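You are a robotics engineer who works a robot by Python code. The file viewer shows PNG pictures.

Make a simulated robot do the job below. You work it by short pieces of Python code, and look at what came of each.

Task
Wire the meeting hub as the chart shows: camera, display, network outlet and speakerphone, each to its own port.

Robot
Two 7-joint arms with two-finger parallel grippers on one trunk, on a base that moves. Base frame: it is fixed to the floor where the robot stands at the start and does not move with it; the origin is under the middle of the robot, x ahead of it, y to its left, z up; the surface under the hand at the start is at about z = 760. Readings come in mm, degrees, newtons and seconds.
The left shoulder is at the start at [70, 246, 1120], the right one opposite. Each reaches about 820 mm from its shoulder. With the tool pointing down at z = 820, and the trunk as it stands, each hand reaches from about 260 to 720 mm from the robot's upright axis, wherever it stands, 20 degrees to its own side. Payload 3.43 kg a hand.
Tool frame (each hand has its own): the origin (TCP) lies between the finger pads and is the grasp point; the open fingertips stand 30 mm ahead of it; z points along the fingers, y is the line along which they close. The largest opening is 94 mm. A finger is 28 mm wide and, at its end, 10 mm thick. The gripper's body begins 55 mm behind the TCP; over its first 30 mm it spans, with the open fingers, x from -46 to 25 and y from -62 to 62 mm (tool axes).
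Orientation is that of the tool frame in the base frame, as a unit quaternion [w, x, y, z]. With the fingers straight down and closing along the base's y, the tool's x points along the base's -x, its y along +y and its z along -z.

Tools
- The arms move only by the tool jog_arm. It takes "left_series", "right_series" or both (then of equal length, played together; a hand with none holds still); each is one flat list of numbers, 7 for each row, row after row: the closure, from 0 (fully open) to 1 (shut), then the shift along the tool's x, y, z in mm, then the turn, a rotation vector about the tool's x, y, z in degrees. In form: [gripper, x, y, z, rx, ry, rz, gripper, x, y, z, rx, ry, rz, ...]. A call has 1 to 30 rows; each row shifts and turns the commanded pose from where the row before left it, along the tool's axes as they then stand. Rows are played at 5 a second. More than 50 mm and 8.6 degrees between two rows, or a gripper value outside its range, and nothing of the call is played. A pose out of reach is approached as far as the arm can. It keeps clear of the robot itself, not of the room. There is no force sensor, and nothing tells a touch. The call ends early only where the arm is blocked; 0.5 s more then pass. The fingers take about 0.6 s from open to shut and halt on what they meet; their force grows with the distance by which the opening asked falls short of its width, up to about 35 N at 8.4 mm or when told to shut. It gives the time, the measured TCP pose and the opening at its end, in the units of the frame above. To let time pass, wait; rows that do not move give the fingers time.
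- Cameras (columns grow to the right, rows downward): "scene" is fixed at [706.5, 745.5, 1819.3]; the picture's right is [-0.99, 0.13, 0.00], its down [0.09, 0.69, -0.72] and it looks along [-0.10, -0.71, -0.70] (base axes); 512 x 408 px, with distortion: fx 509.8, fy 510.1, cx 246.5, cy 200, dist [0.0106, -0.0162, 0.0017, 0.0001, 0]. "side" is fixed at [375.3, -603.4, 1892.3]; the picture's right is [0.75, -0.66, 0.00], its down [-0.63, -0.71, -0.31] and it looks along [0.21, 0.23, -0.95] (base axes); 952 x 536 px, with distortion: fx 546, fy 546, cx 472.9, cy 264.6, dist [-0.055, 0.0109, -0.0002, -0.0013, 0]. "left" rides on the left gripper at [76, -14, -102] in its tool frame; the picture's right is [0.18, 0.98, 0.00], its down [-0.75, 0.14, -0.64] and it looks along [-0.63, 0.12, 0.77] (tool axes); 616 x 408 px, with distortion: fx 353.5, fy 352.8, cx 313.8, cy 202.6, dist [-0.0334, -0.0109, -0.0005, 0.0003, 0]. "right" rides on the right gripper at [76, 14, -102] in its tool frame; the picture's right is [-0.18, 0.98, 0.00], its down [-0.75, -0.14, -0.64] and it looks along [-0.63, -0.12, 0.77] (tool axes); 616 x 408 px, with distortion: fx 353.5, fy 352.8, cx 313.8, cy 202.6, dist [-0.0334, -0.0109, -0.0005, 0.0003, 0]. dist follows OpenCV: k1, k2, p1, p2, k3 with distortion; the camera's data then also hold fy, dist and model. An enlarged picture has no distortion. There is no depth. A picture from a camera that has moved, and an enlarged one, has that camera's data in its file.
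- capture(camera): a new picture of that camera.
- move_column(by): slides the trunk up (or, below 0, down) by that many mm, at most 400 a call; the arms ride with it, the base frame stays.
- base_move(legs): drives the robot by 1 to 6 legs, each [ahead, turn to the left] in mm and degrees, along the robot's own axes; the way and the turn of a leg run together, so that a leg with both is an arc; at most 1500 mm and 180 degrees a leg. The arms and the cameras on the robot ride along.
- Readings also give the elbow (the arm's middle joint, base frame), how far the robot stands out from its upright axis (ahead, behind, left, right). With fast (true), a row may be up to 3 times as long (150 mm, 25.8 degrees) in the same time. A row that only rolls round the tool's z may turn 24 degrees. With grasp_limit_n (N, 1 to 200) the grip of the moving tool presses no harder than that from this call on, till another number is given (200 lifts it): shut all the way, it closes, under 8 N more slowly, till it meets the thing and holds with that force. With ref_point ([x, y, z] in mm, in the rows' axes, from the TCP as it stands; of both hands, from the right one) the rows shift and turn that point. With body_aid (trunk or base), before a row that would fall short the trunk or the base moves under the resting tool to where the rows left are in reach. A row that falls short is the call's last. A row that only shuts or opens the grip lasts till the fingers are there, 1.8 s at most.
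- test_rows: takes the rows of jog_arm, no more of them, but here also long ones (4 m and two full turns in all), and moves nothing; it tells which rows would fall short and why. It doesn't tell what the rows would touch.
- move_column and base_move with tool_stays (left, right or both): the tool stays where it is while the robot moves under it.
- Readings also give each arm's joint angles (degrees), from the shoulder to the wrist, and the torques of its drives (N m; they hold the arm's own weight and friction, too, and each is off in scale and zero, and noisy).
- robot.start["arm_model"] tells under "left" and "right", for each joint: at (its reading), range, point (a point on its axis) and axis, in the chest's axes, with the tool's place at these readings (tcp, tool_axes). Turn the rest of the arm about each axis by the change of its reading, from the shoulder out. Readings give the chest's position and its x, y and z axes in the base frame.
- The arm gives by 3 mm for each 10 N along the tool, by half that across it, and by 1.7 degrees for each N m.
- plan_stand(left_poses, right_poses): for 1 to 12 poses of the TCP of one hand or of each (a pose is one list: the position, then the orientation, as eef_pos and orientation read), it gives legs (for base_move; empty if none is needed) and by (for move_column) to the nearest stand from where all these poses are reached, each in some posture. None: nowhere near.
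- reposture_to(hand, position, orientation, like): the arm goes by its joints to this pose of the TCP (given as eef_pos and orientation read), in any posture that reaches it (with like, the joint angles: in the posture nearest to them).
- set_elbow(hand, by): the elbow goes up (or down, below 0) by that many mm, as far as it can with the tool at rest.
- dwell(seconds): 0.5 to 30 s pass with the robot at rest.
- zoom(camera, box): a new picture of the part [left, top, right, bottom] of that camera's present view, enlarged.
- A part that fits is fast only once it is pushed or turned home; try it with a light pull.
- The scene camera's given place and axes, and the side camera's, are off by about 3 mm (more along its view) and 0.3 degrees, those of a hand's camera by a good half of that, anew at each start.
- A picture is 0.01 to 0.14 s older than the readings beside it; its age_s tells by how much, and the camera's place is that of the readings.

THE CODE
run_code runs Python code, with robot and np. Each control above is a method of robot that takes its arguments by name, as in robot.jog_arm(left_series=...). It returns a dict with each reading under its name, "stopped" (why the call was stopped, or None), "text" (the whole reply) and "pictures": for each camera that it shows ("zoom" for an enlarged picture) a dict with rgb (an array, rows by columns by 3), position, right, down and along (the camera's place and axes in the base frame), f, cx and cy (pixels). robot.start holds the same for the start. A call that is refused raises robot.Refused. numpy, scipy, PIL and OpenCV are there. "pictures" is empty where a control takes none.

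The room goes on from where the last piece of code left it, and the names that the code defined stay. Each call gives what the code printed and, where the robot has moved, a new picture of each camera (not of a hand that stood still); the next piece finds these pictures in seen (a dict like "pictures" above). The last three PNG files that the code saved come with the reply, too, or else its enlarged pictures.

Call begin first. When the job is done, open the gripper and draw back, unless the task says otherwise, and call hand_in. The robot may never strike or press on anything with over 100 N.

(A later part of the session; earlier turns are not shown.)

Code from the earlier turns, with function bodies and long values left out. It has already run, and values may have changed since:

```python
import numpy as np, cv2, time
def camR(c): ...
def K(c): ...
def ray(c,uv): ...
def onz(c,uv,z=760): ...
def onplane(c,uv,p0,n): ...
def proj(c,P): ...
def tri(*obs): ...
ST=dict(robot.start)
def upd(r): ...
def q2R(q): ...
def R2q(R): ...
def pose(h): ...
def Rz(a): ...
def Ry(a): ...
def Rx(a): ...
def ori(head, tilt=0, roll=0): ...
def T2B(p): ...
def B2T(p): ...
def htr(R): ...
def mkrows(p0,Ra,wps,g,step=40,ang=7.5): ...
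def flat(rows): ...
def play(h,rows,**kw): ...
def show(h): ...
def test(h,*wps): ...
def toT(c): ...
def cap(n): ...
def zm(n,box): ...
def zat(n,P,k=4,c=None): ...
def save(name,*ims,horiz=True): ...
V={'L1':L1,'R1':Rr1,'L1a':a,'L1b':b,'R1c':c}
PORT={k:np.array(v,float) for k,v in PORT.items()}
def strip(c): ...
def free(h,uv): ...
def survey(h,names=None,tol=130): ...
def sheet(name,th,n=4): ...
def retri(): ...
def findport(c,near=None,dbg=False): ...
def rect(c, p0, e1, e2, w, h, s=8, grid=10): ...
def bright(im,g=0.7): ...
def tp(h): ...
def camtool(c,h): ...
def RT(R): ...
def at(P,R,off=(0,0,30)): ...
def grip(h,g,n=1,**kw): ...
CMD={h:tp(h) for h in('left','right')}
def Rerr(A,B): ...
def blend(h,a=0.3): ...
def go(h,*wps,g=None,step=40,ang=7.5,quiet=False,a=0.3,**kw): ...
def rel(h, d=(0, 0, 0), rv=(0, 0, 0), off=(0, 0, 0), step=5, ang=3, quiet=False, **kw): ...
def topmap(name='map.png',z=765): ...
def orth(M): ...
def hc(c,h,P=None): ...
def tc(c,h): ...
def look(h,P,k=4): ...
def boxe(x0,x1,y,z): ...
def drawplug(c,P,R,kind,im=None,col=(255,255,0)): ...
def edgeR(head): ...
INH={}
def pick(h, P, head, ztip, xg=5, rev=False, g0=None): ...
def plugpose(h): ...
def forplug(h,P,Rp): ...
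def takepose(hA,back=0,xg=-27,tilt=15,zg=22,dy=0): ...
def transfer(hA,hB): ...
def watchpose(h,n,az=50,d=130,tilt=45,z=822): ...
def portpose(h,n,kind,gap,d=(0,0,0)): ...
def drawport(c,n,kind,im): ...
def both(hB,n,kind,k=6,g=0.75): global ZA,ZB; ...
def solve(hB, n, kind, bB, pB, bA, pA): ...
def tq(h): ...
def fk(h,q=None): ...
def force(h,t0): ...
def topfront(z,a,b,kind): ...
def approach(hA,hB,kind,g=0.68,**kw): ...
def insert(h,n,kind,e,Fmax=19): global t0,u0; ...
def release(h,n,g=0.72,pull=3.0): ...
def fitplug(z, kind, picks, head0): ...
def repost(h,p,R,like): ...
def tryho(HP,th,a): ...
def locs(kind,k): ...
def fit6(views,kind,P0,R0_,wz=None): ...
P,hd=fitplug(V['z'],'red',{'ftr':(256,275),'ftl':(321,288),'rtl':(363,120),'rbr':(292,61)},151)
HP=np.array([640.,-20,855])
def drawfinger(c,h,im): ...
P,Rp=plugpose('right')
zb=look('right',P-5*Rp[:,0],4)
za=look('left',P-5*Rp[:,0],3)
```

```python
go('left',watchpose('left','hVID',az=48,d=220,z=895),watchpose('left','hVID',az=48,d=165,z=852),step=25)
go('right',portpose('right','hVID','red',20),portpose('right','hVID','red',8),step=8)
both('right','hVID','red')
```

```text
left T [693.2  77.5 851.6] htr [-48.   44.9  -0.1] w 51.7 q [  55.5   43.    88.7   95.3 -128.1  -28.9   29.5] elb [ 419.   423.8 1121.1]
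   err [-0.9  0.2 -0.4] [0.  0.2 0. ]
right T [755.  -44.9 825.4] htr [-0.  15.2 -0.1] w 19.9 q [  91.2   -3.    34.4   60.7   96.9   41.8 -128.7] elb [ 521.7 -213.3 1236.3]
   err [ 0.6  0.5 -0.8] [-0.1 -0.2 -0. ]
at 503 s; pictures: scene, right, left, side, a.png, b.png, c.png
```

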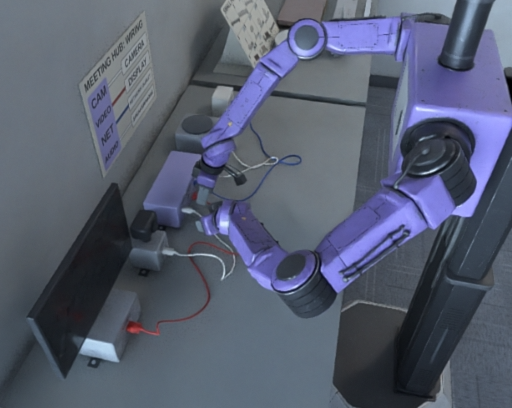

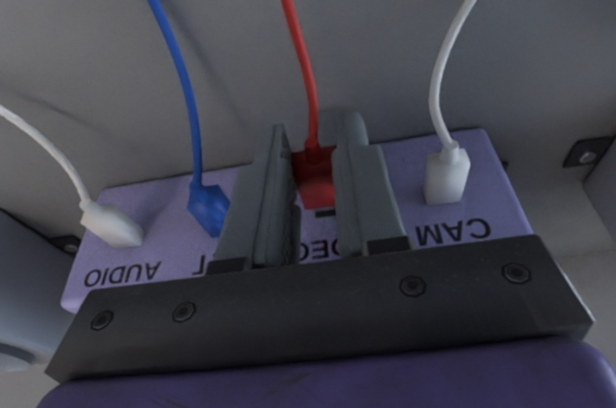

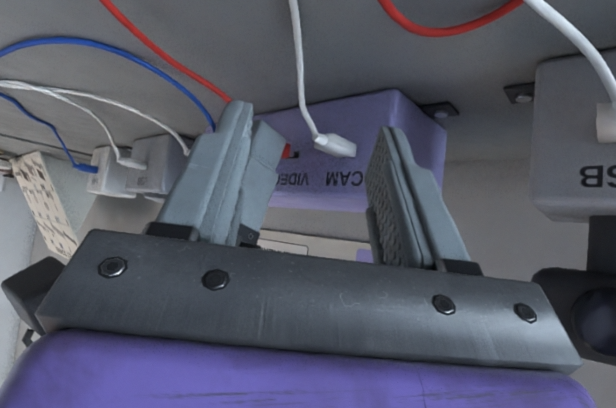

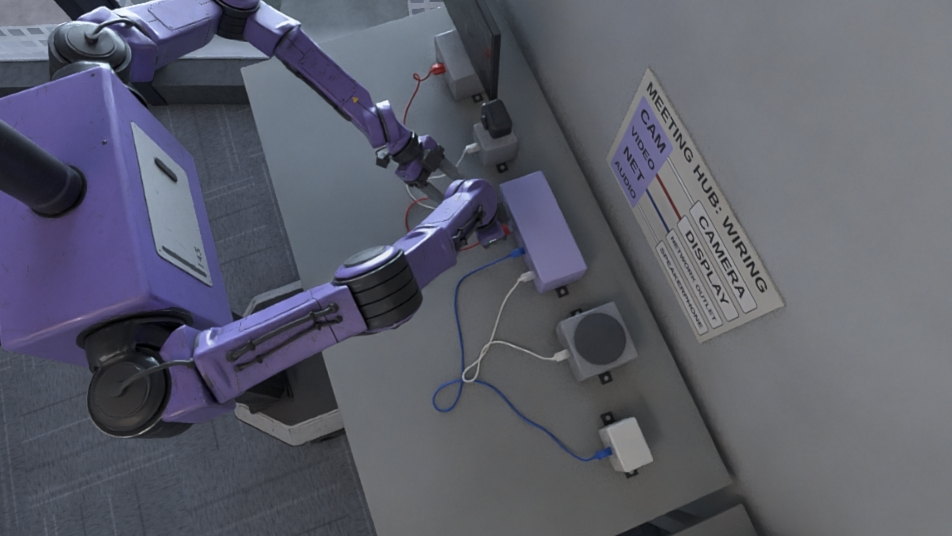

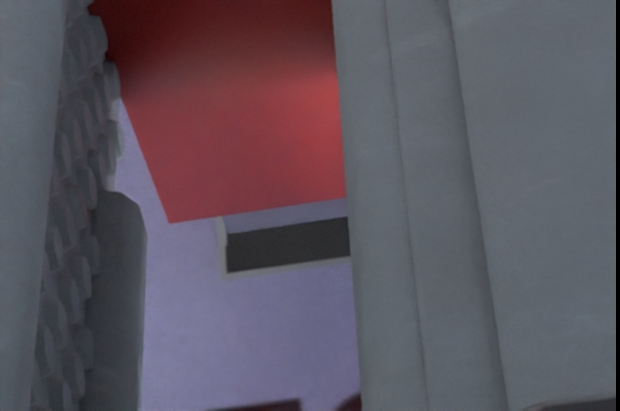

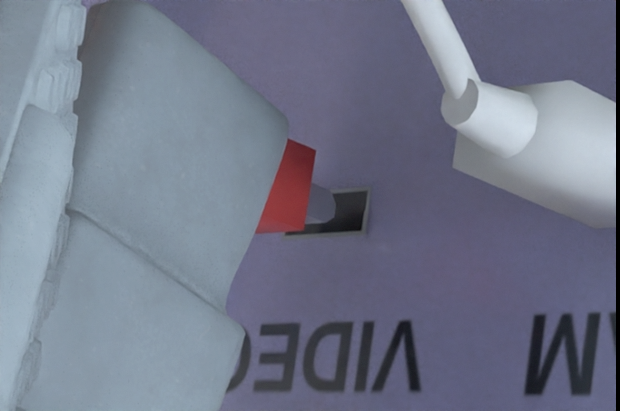

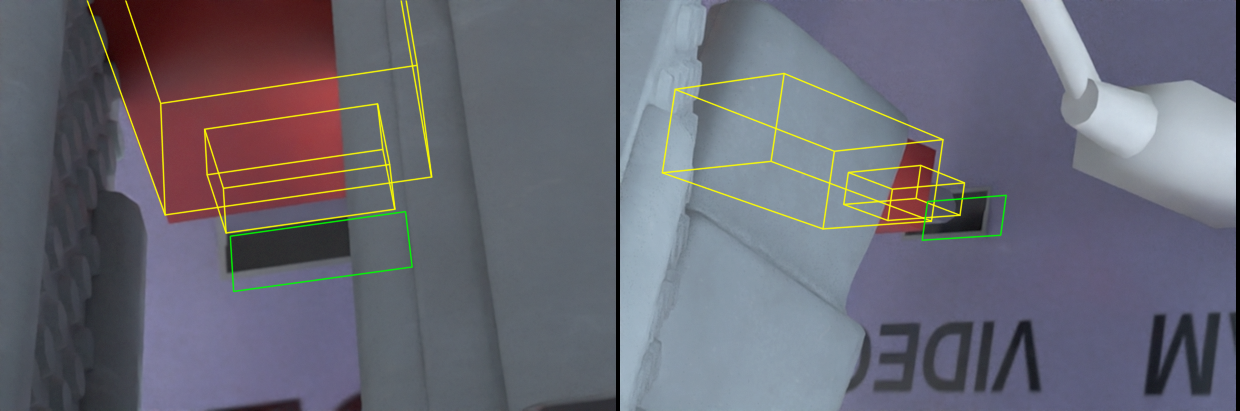

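```python
e=solve('right','hVID','red',{(-1,1):(169,223)},{(-1,1):(227,273)},{(1,-1):(316,151),(1,1):(304,230)},{(1,-1):(367,191),(1,1):(361,230),(-1,1):(285,235)})
rel('right',[-e[0]-3.5,-e[1],-e[2]*0.85],step=2)
both('right','hVID','red')
```

```text
body [[4.0, 9.0]] slot [[-6.0, -18.0]]
 body [[-7.0, 12.0], [-7.0, 9.0]] slot [[-19.0, -4.0], [-19.0, -5.0], [-17.0, -5.0]]
delta [2.02, 0.5, 1.45] resid px [ 0.3  0.6 -0.5 -0.9] tip minus slot [-5.79, 0.63, 1.26]
right cmd [756.9 -45.9 824.9] err [ 1.  -0.6  0.5] [-0.1 -0.1 -0. ] w 19.9
at 504 s; pictures: scene, side, a.png, b.png, c.png
```

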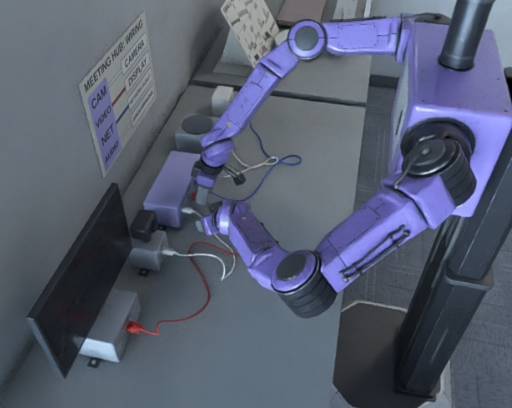

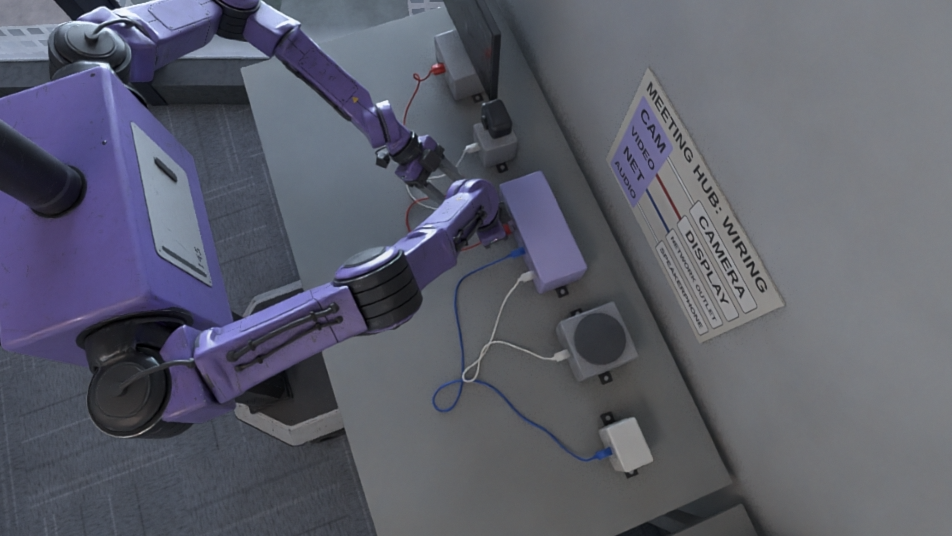

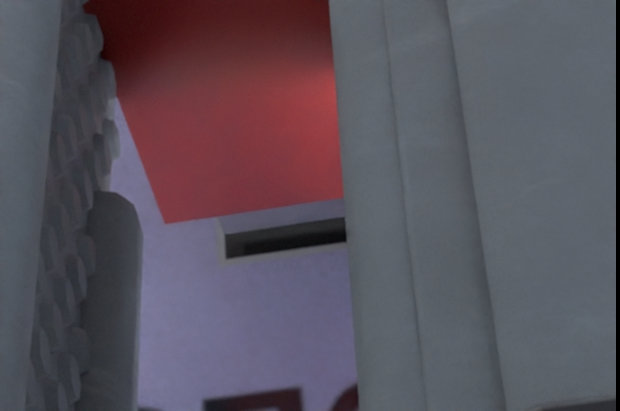

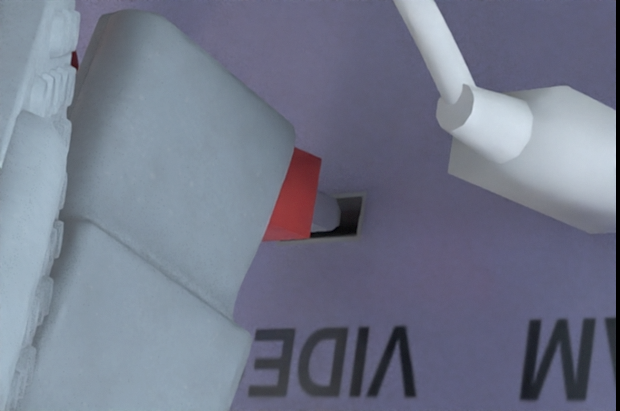

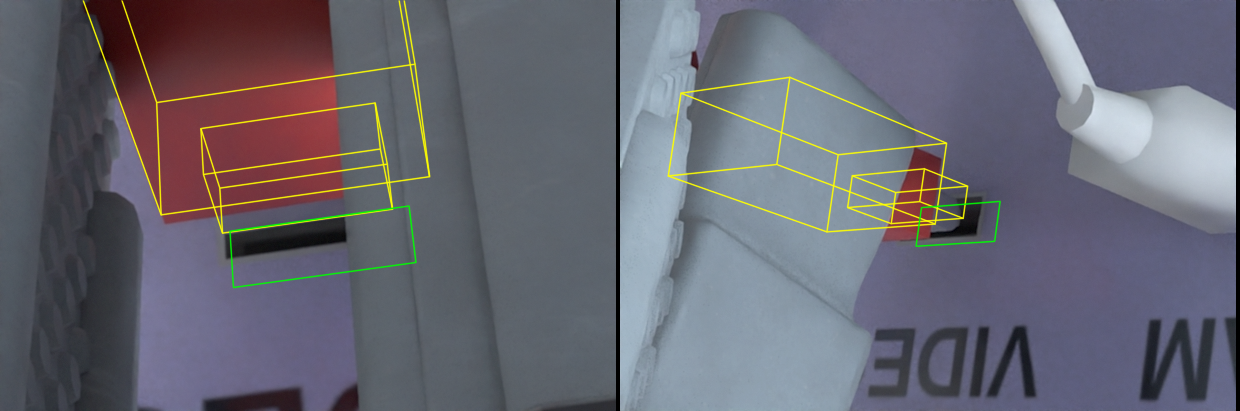

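```python
e=solve('right','hVID','red',{(-1,1):(166,224)},{(-1,1):(227,259)},{(1,-1):(321,159),(1,1):(310,237)},{(1,-1):(362,197),(1,1):(356,235)})
insert('right','hVID','red',e)
```

```text
body [[5.0, 10.0]] slot [[-6.0, -28.0]]
 body [[-5.0, 16.0], [-5.0, 13.0]] slot [[-18.0, -4.0], [-18.0, -6.0]]
delta [2.62, 0.4, 2.06] resid px [ 0.   0.1 -0.1 -0.1] tip minus slot [-2.9, -0.1, 0.79]
cmd depth -0.4  read -0.2  fk -1.1 F [-0.7 -0.   0.7]
cmd depth 1.6  read 1.5  fk 1.5 F [1.6 0.3 0.1]
cmd depth 3.6  read 2.9  fk 3.4 F [2.5 0.8 0.3]
cmd depth 5.6  read 4.0  fk 3.5 F [4.4 0.4 0.3]
cmd depth 7.6  read 3.6  fk 3.4 F [6.8 1.1 0.9]
cmd depth 9.6  read 5.2  fk 4.8 F [10.2  0.4  0.5]
cmd depth 11.6  read 9.2  fk 7.4 F [ 8.4  0.6 -0.7]
cmd depth 13.6  read 9.7  fk 9.7 F [10.2  1.5 -2. ]
cmd depth 15.6  read 9.6  fk 9.9 F [14.9  1.2 -2.7]
cmd depth 17.6  read 9.8  fk 8.8 F [16.7  2.  -1.5]
cmd depth 19.6  read 9.8  fk 8.9 F [20.2  2.1 -0.6]
at 512 s; pictures: scene, right, left, side, a.png
```

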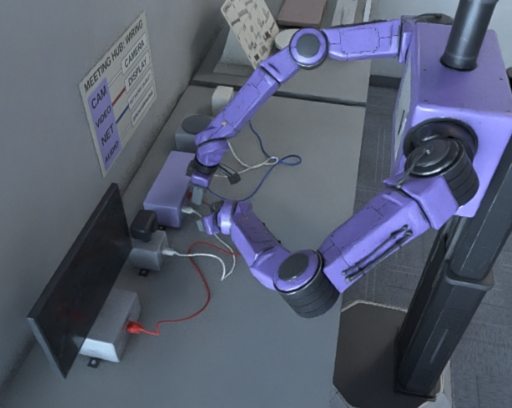

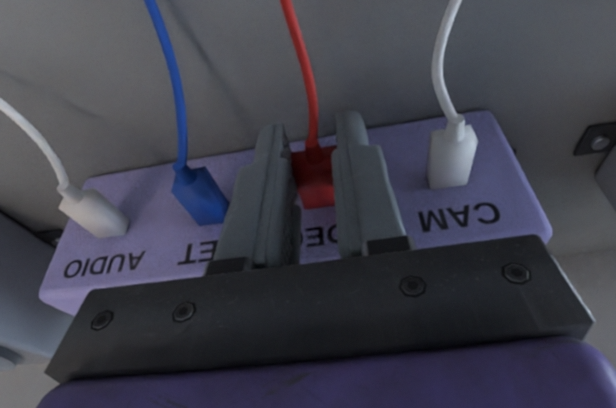

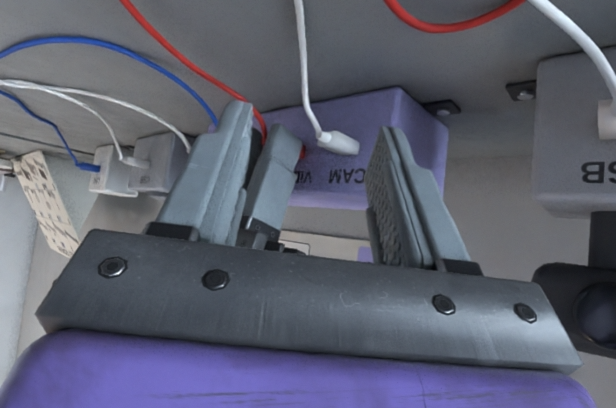

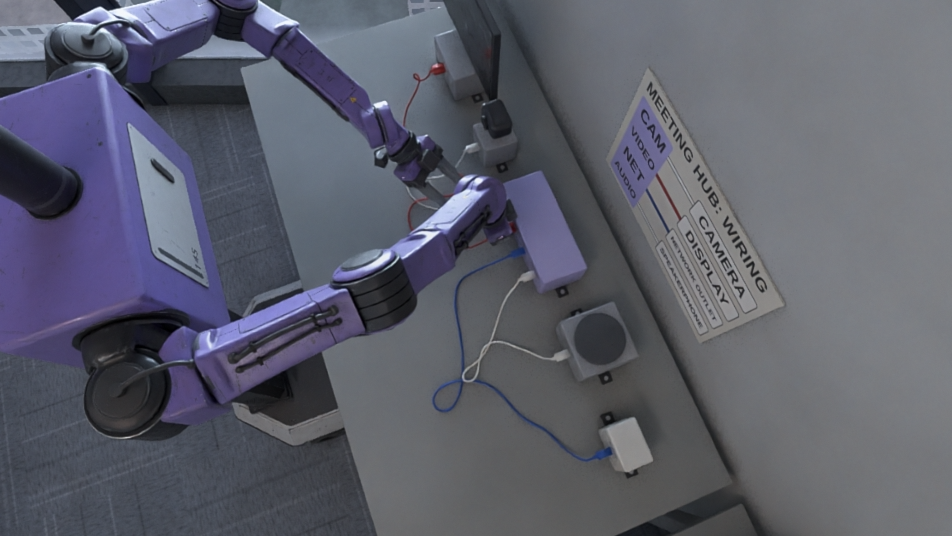

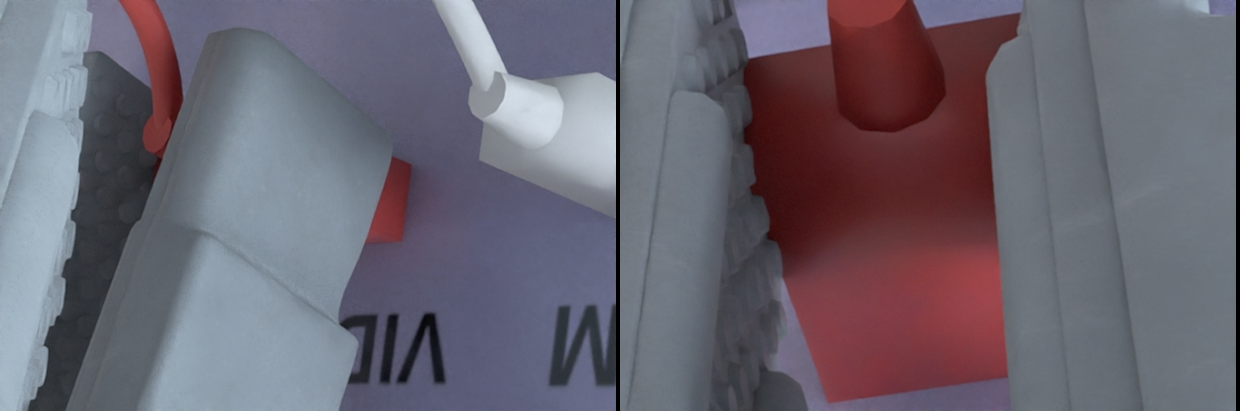

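```python
release('right','hVID',g=0.66)
go('right',([700,-70,930],ori(0,15)),([600,-260,950],ori(0,10)),quiet=True)
go('left',([640,150,920],ori(-30,25)),quiet=True)
repost('right',[600,-300,960],ori(0,5),[135,25,-5,110,-10,-25,0])
th=[]
def insp(h,names):
    for n in names:
        z=look(h,PORT[n]-[8,0,0],6); im=bright(z).copy(); cv2.putText(im,n,(8,28),0,0.9,(255,255,0),2); th.append(cv2.resize(im,(411,272),interpolation=cv2.INTER_AREA))
for h,n in [('right','lan'),('right','spk'),('right','hAUD'),('right','hNET')]:
    p=[750,PORT[n][1]-14,925]; go(h,(p,ori(0,0)),quiet=True); insp(h,[n])
go('right',([600,-300,960],ori(0,5)),quiet=True)
for h,n in [('left','hVID'),('left','hCAM'),('left','cam'),('left','dis')]:
    p=[730 if n in('cam','dis') else 735,PORT[n][1]+14,925]; go(h,(p,ori(0,5)),quiet=True); insp(h,[n])
sheet('b.png',th,4)
```

```text
eased: moved -0.3 F [ 5.5 -0.4  1. ]
pulled: moved -0.5 F [-0.7 -0.4 -0.6]
right cmd [759.8 -45.8 862.9] err [ 1.9  0.3 -0.7] [ 0.  0. -0.] w 32.0
None
(array([ 0.3, -0.7,  0.5]), array([ 0.1, -0.1,  0.1]))
right T [ 600.3 -300.7  960.5] htr [0.1 5.1 0.1] w 32.0 q [139.8  10.3  -5.1 118.8  -8.2 -17.9   6.1] elb [ 436.2 -298.6 1453.5]
at 539 s; pictures: scene, right, left, side, a.png, b.png
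```

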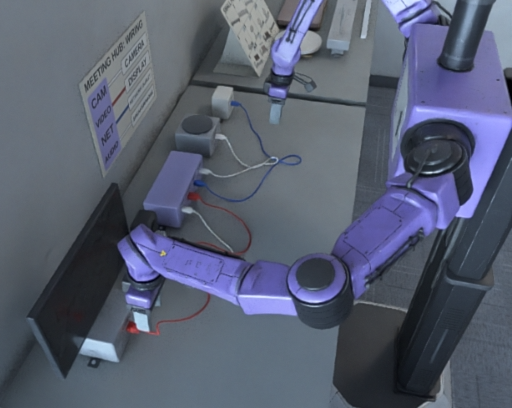

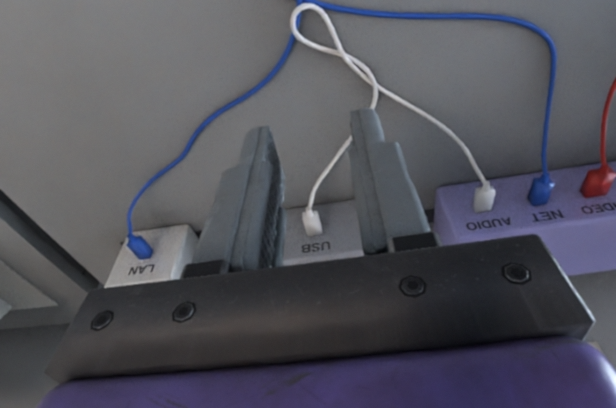

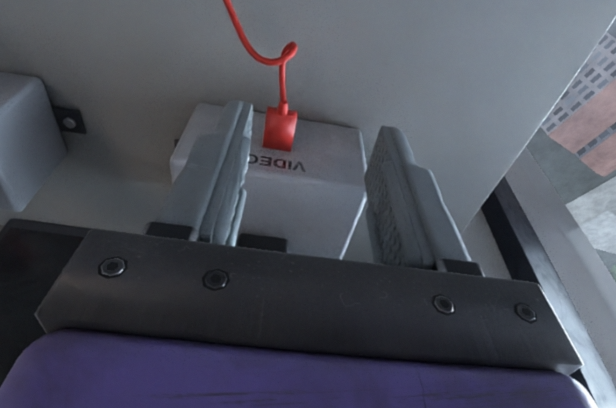

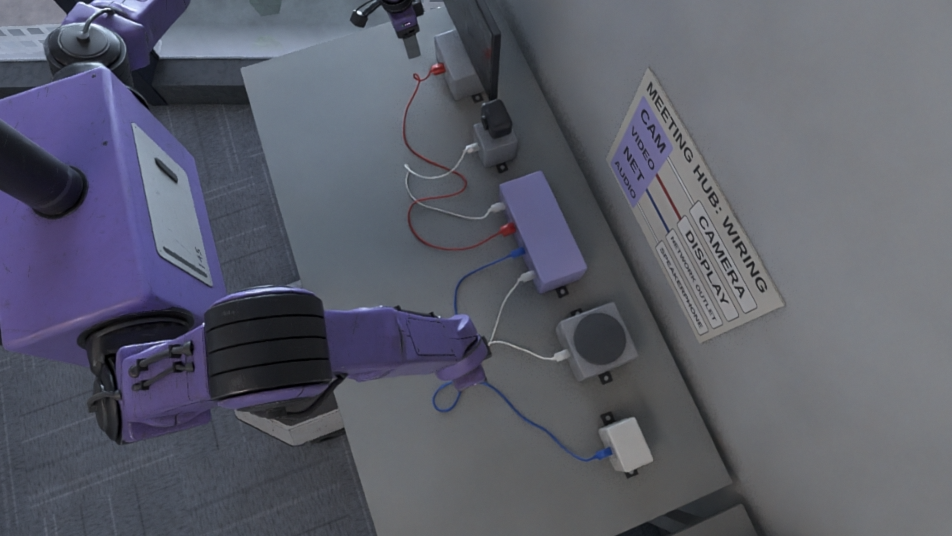

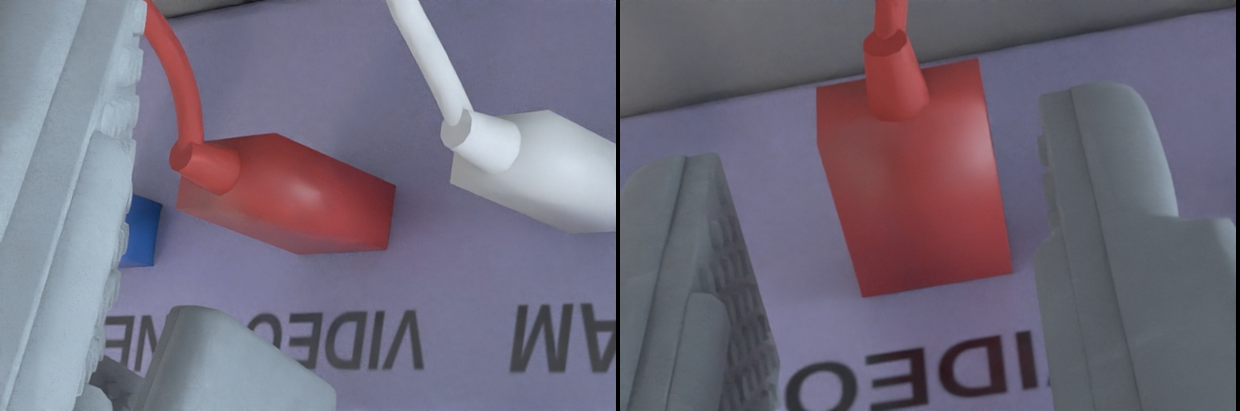

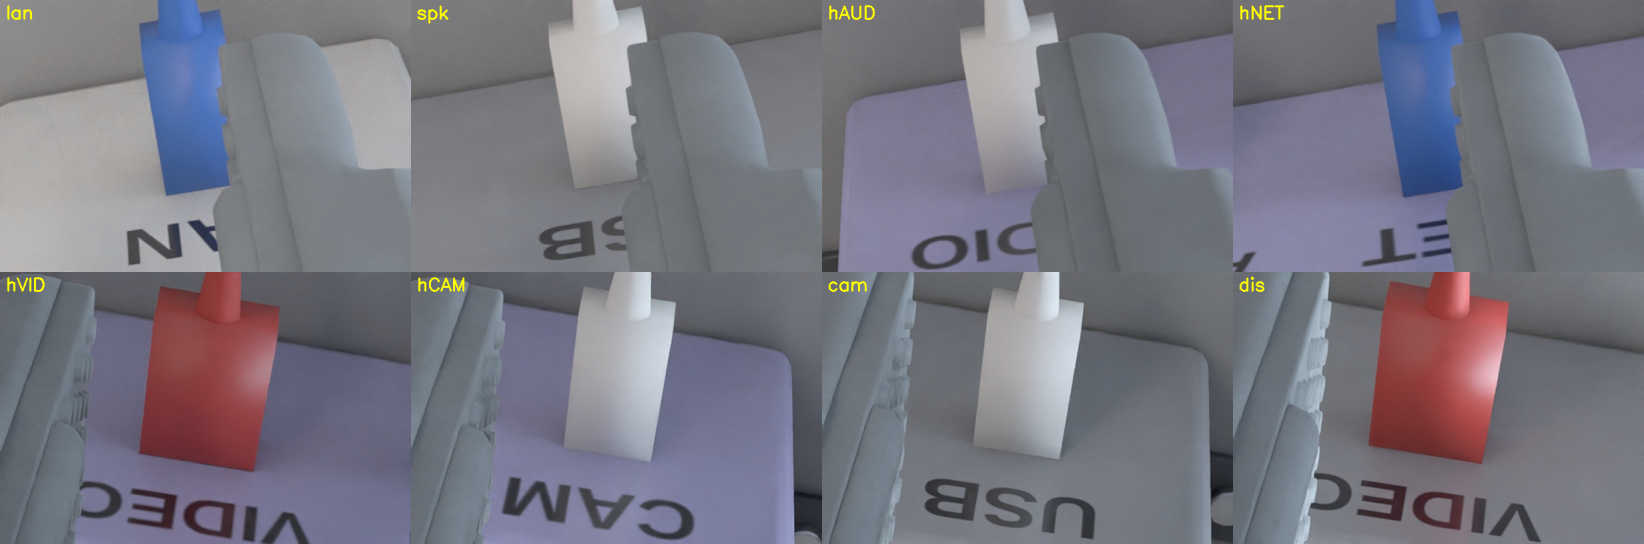

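```python
go('left',([620,430,980],ori(0,5)),([520,470,1030],ori(0,0)),g=0.0)
go('right',([500,-480,1030],ori(0,0)),g=0.0)
upd(robot.dwell(seconds=5))
topmap()
z=zat('side',[780,30,800],2.6); save('a.png',bright(z,0.8))
print(ST['left_width'],ST['right_width'])
```

```text
left T [ 519.2  471.  1029.5] htr [0.  0.1 0. ] w 94.2 q [ 70.4 103.6 101.8 119.9 -59.9 -97.6  46.2] elb [ 195.9  537.3 1269.9]
   err [-0.8  1.  -0.5] [ 0.  -0.1  0. ]
right T [ 500.7 -478.9 1029.1] htr [ 0.1 -0.2  0.3] w 93.5 q [166.3  28.  -35.7 121.6 -15.2 -38.5 -11.1] elb [ 312.5 -395.6 1485.3]
   err [ 0.7  1.1 -0.9] [0.3 0.2 0.1]
94.2 93.5
at 548 s; pictures: scene, right, left, side, map.png, a.png
```

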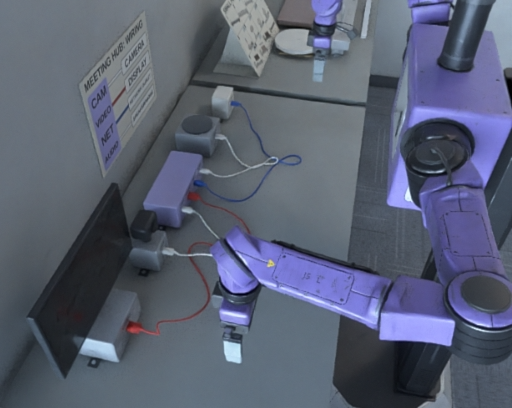

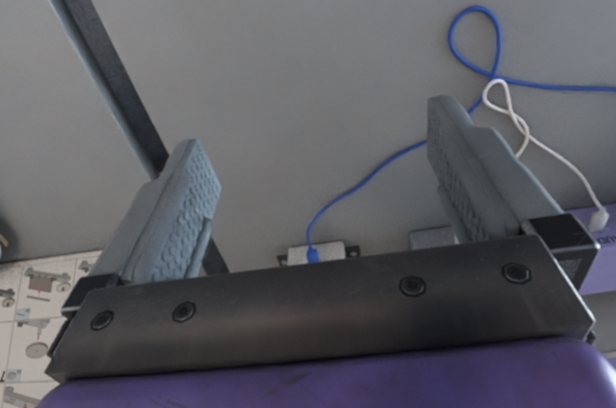

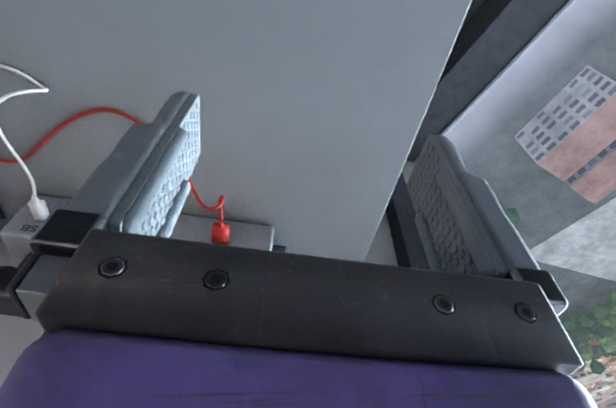

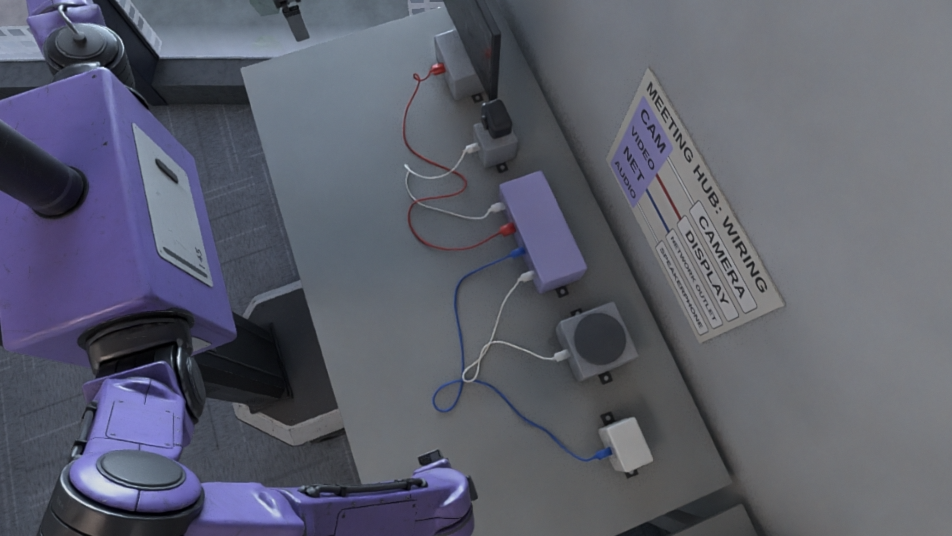

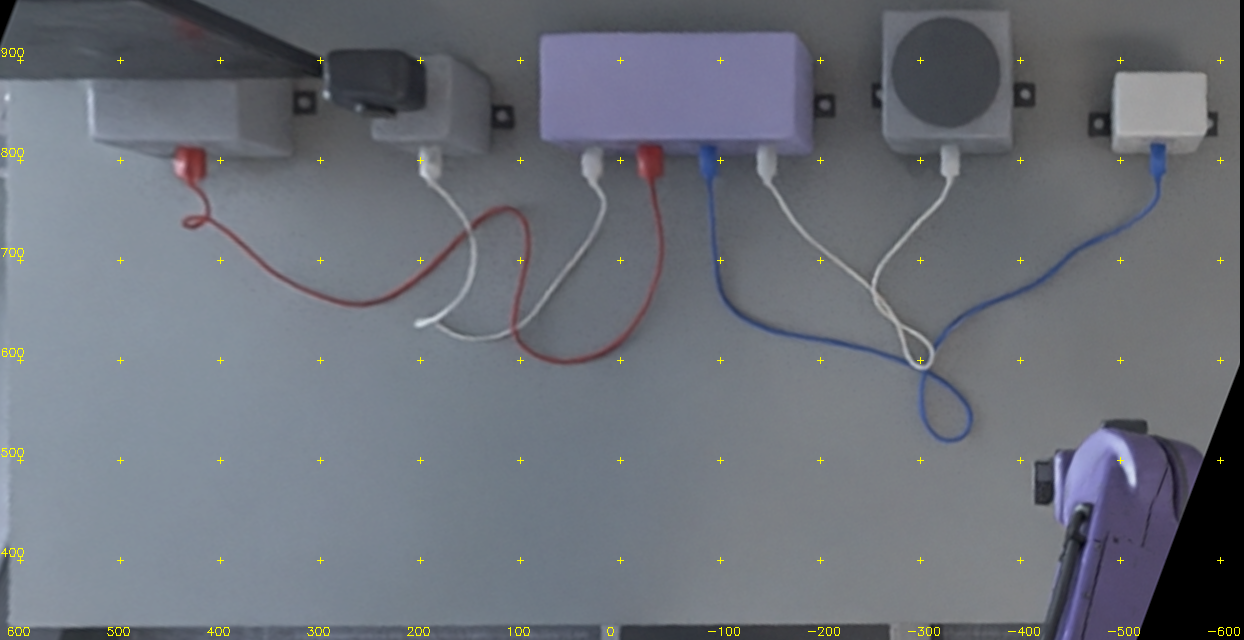

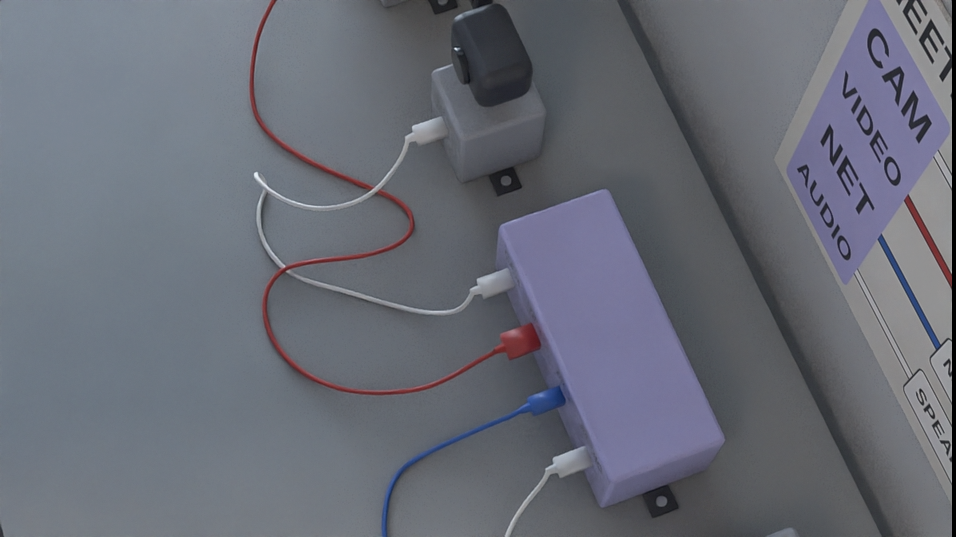

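Request:
hand_in()

```text
Handed in.
```

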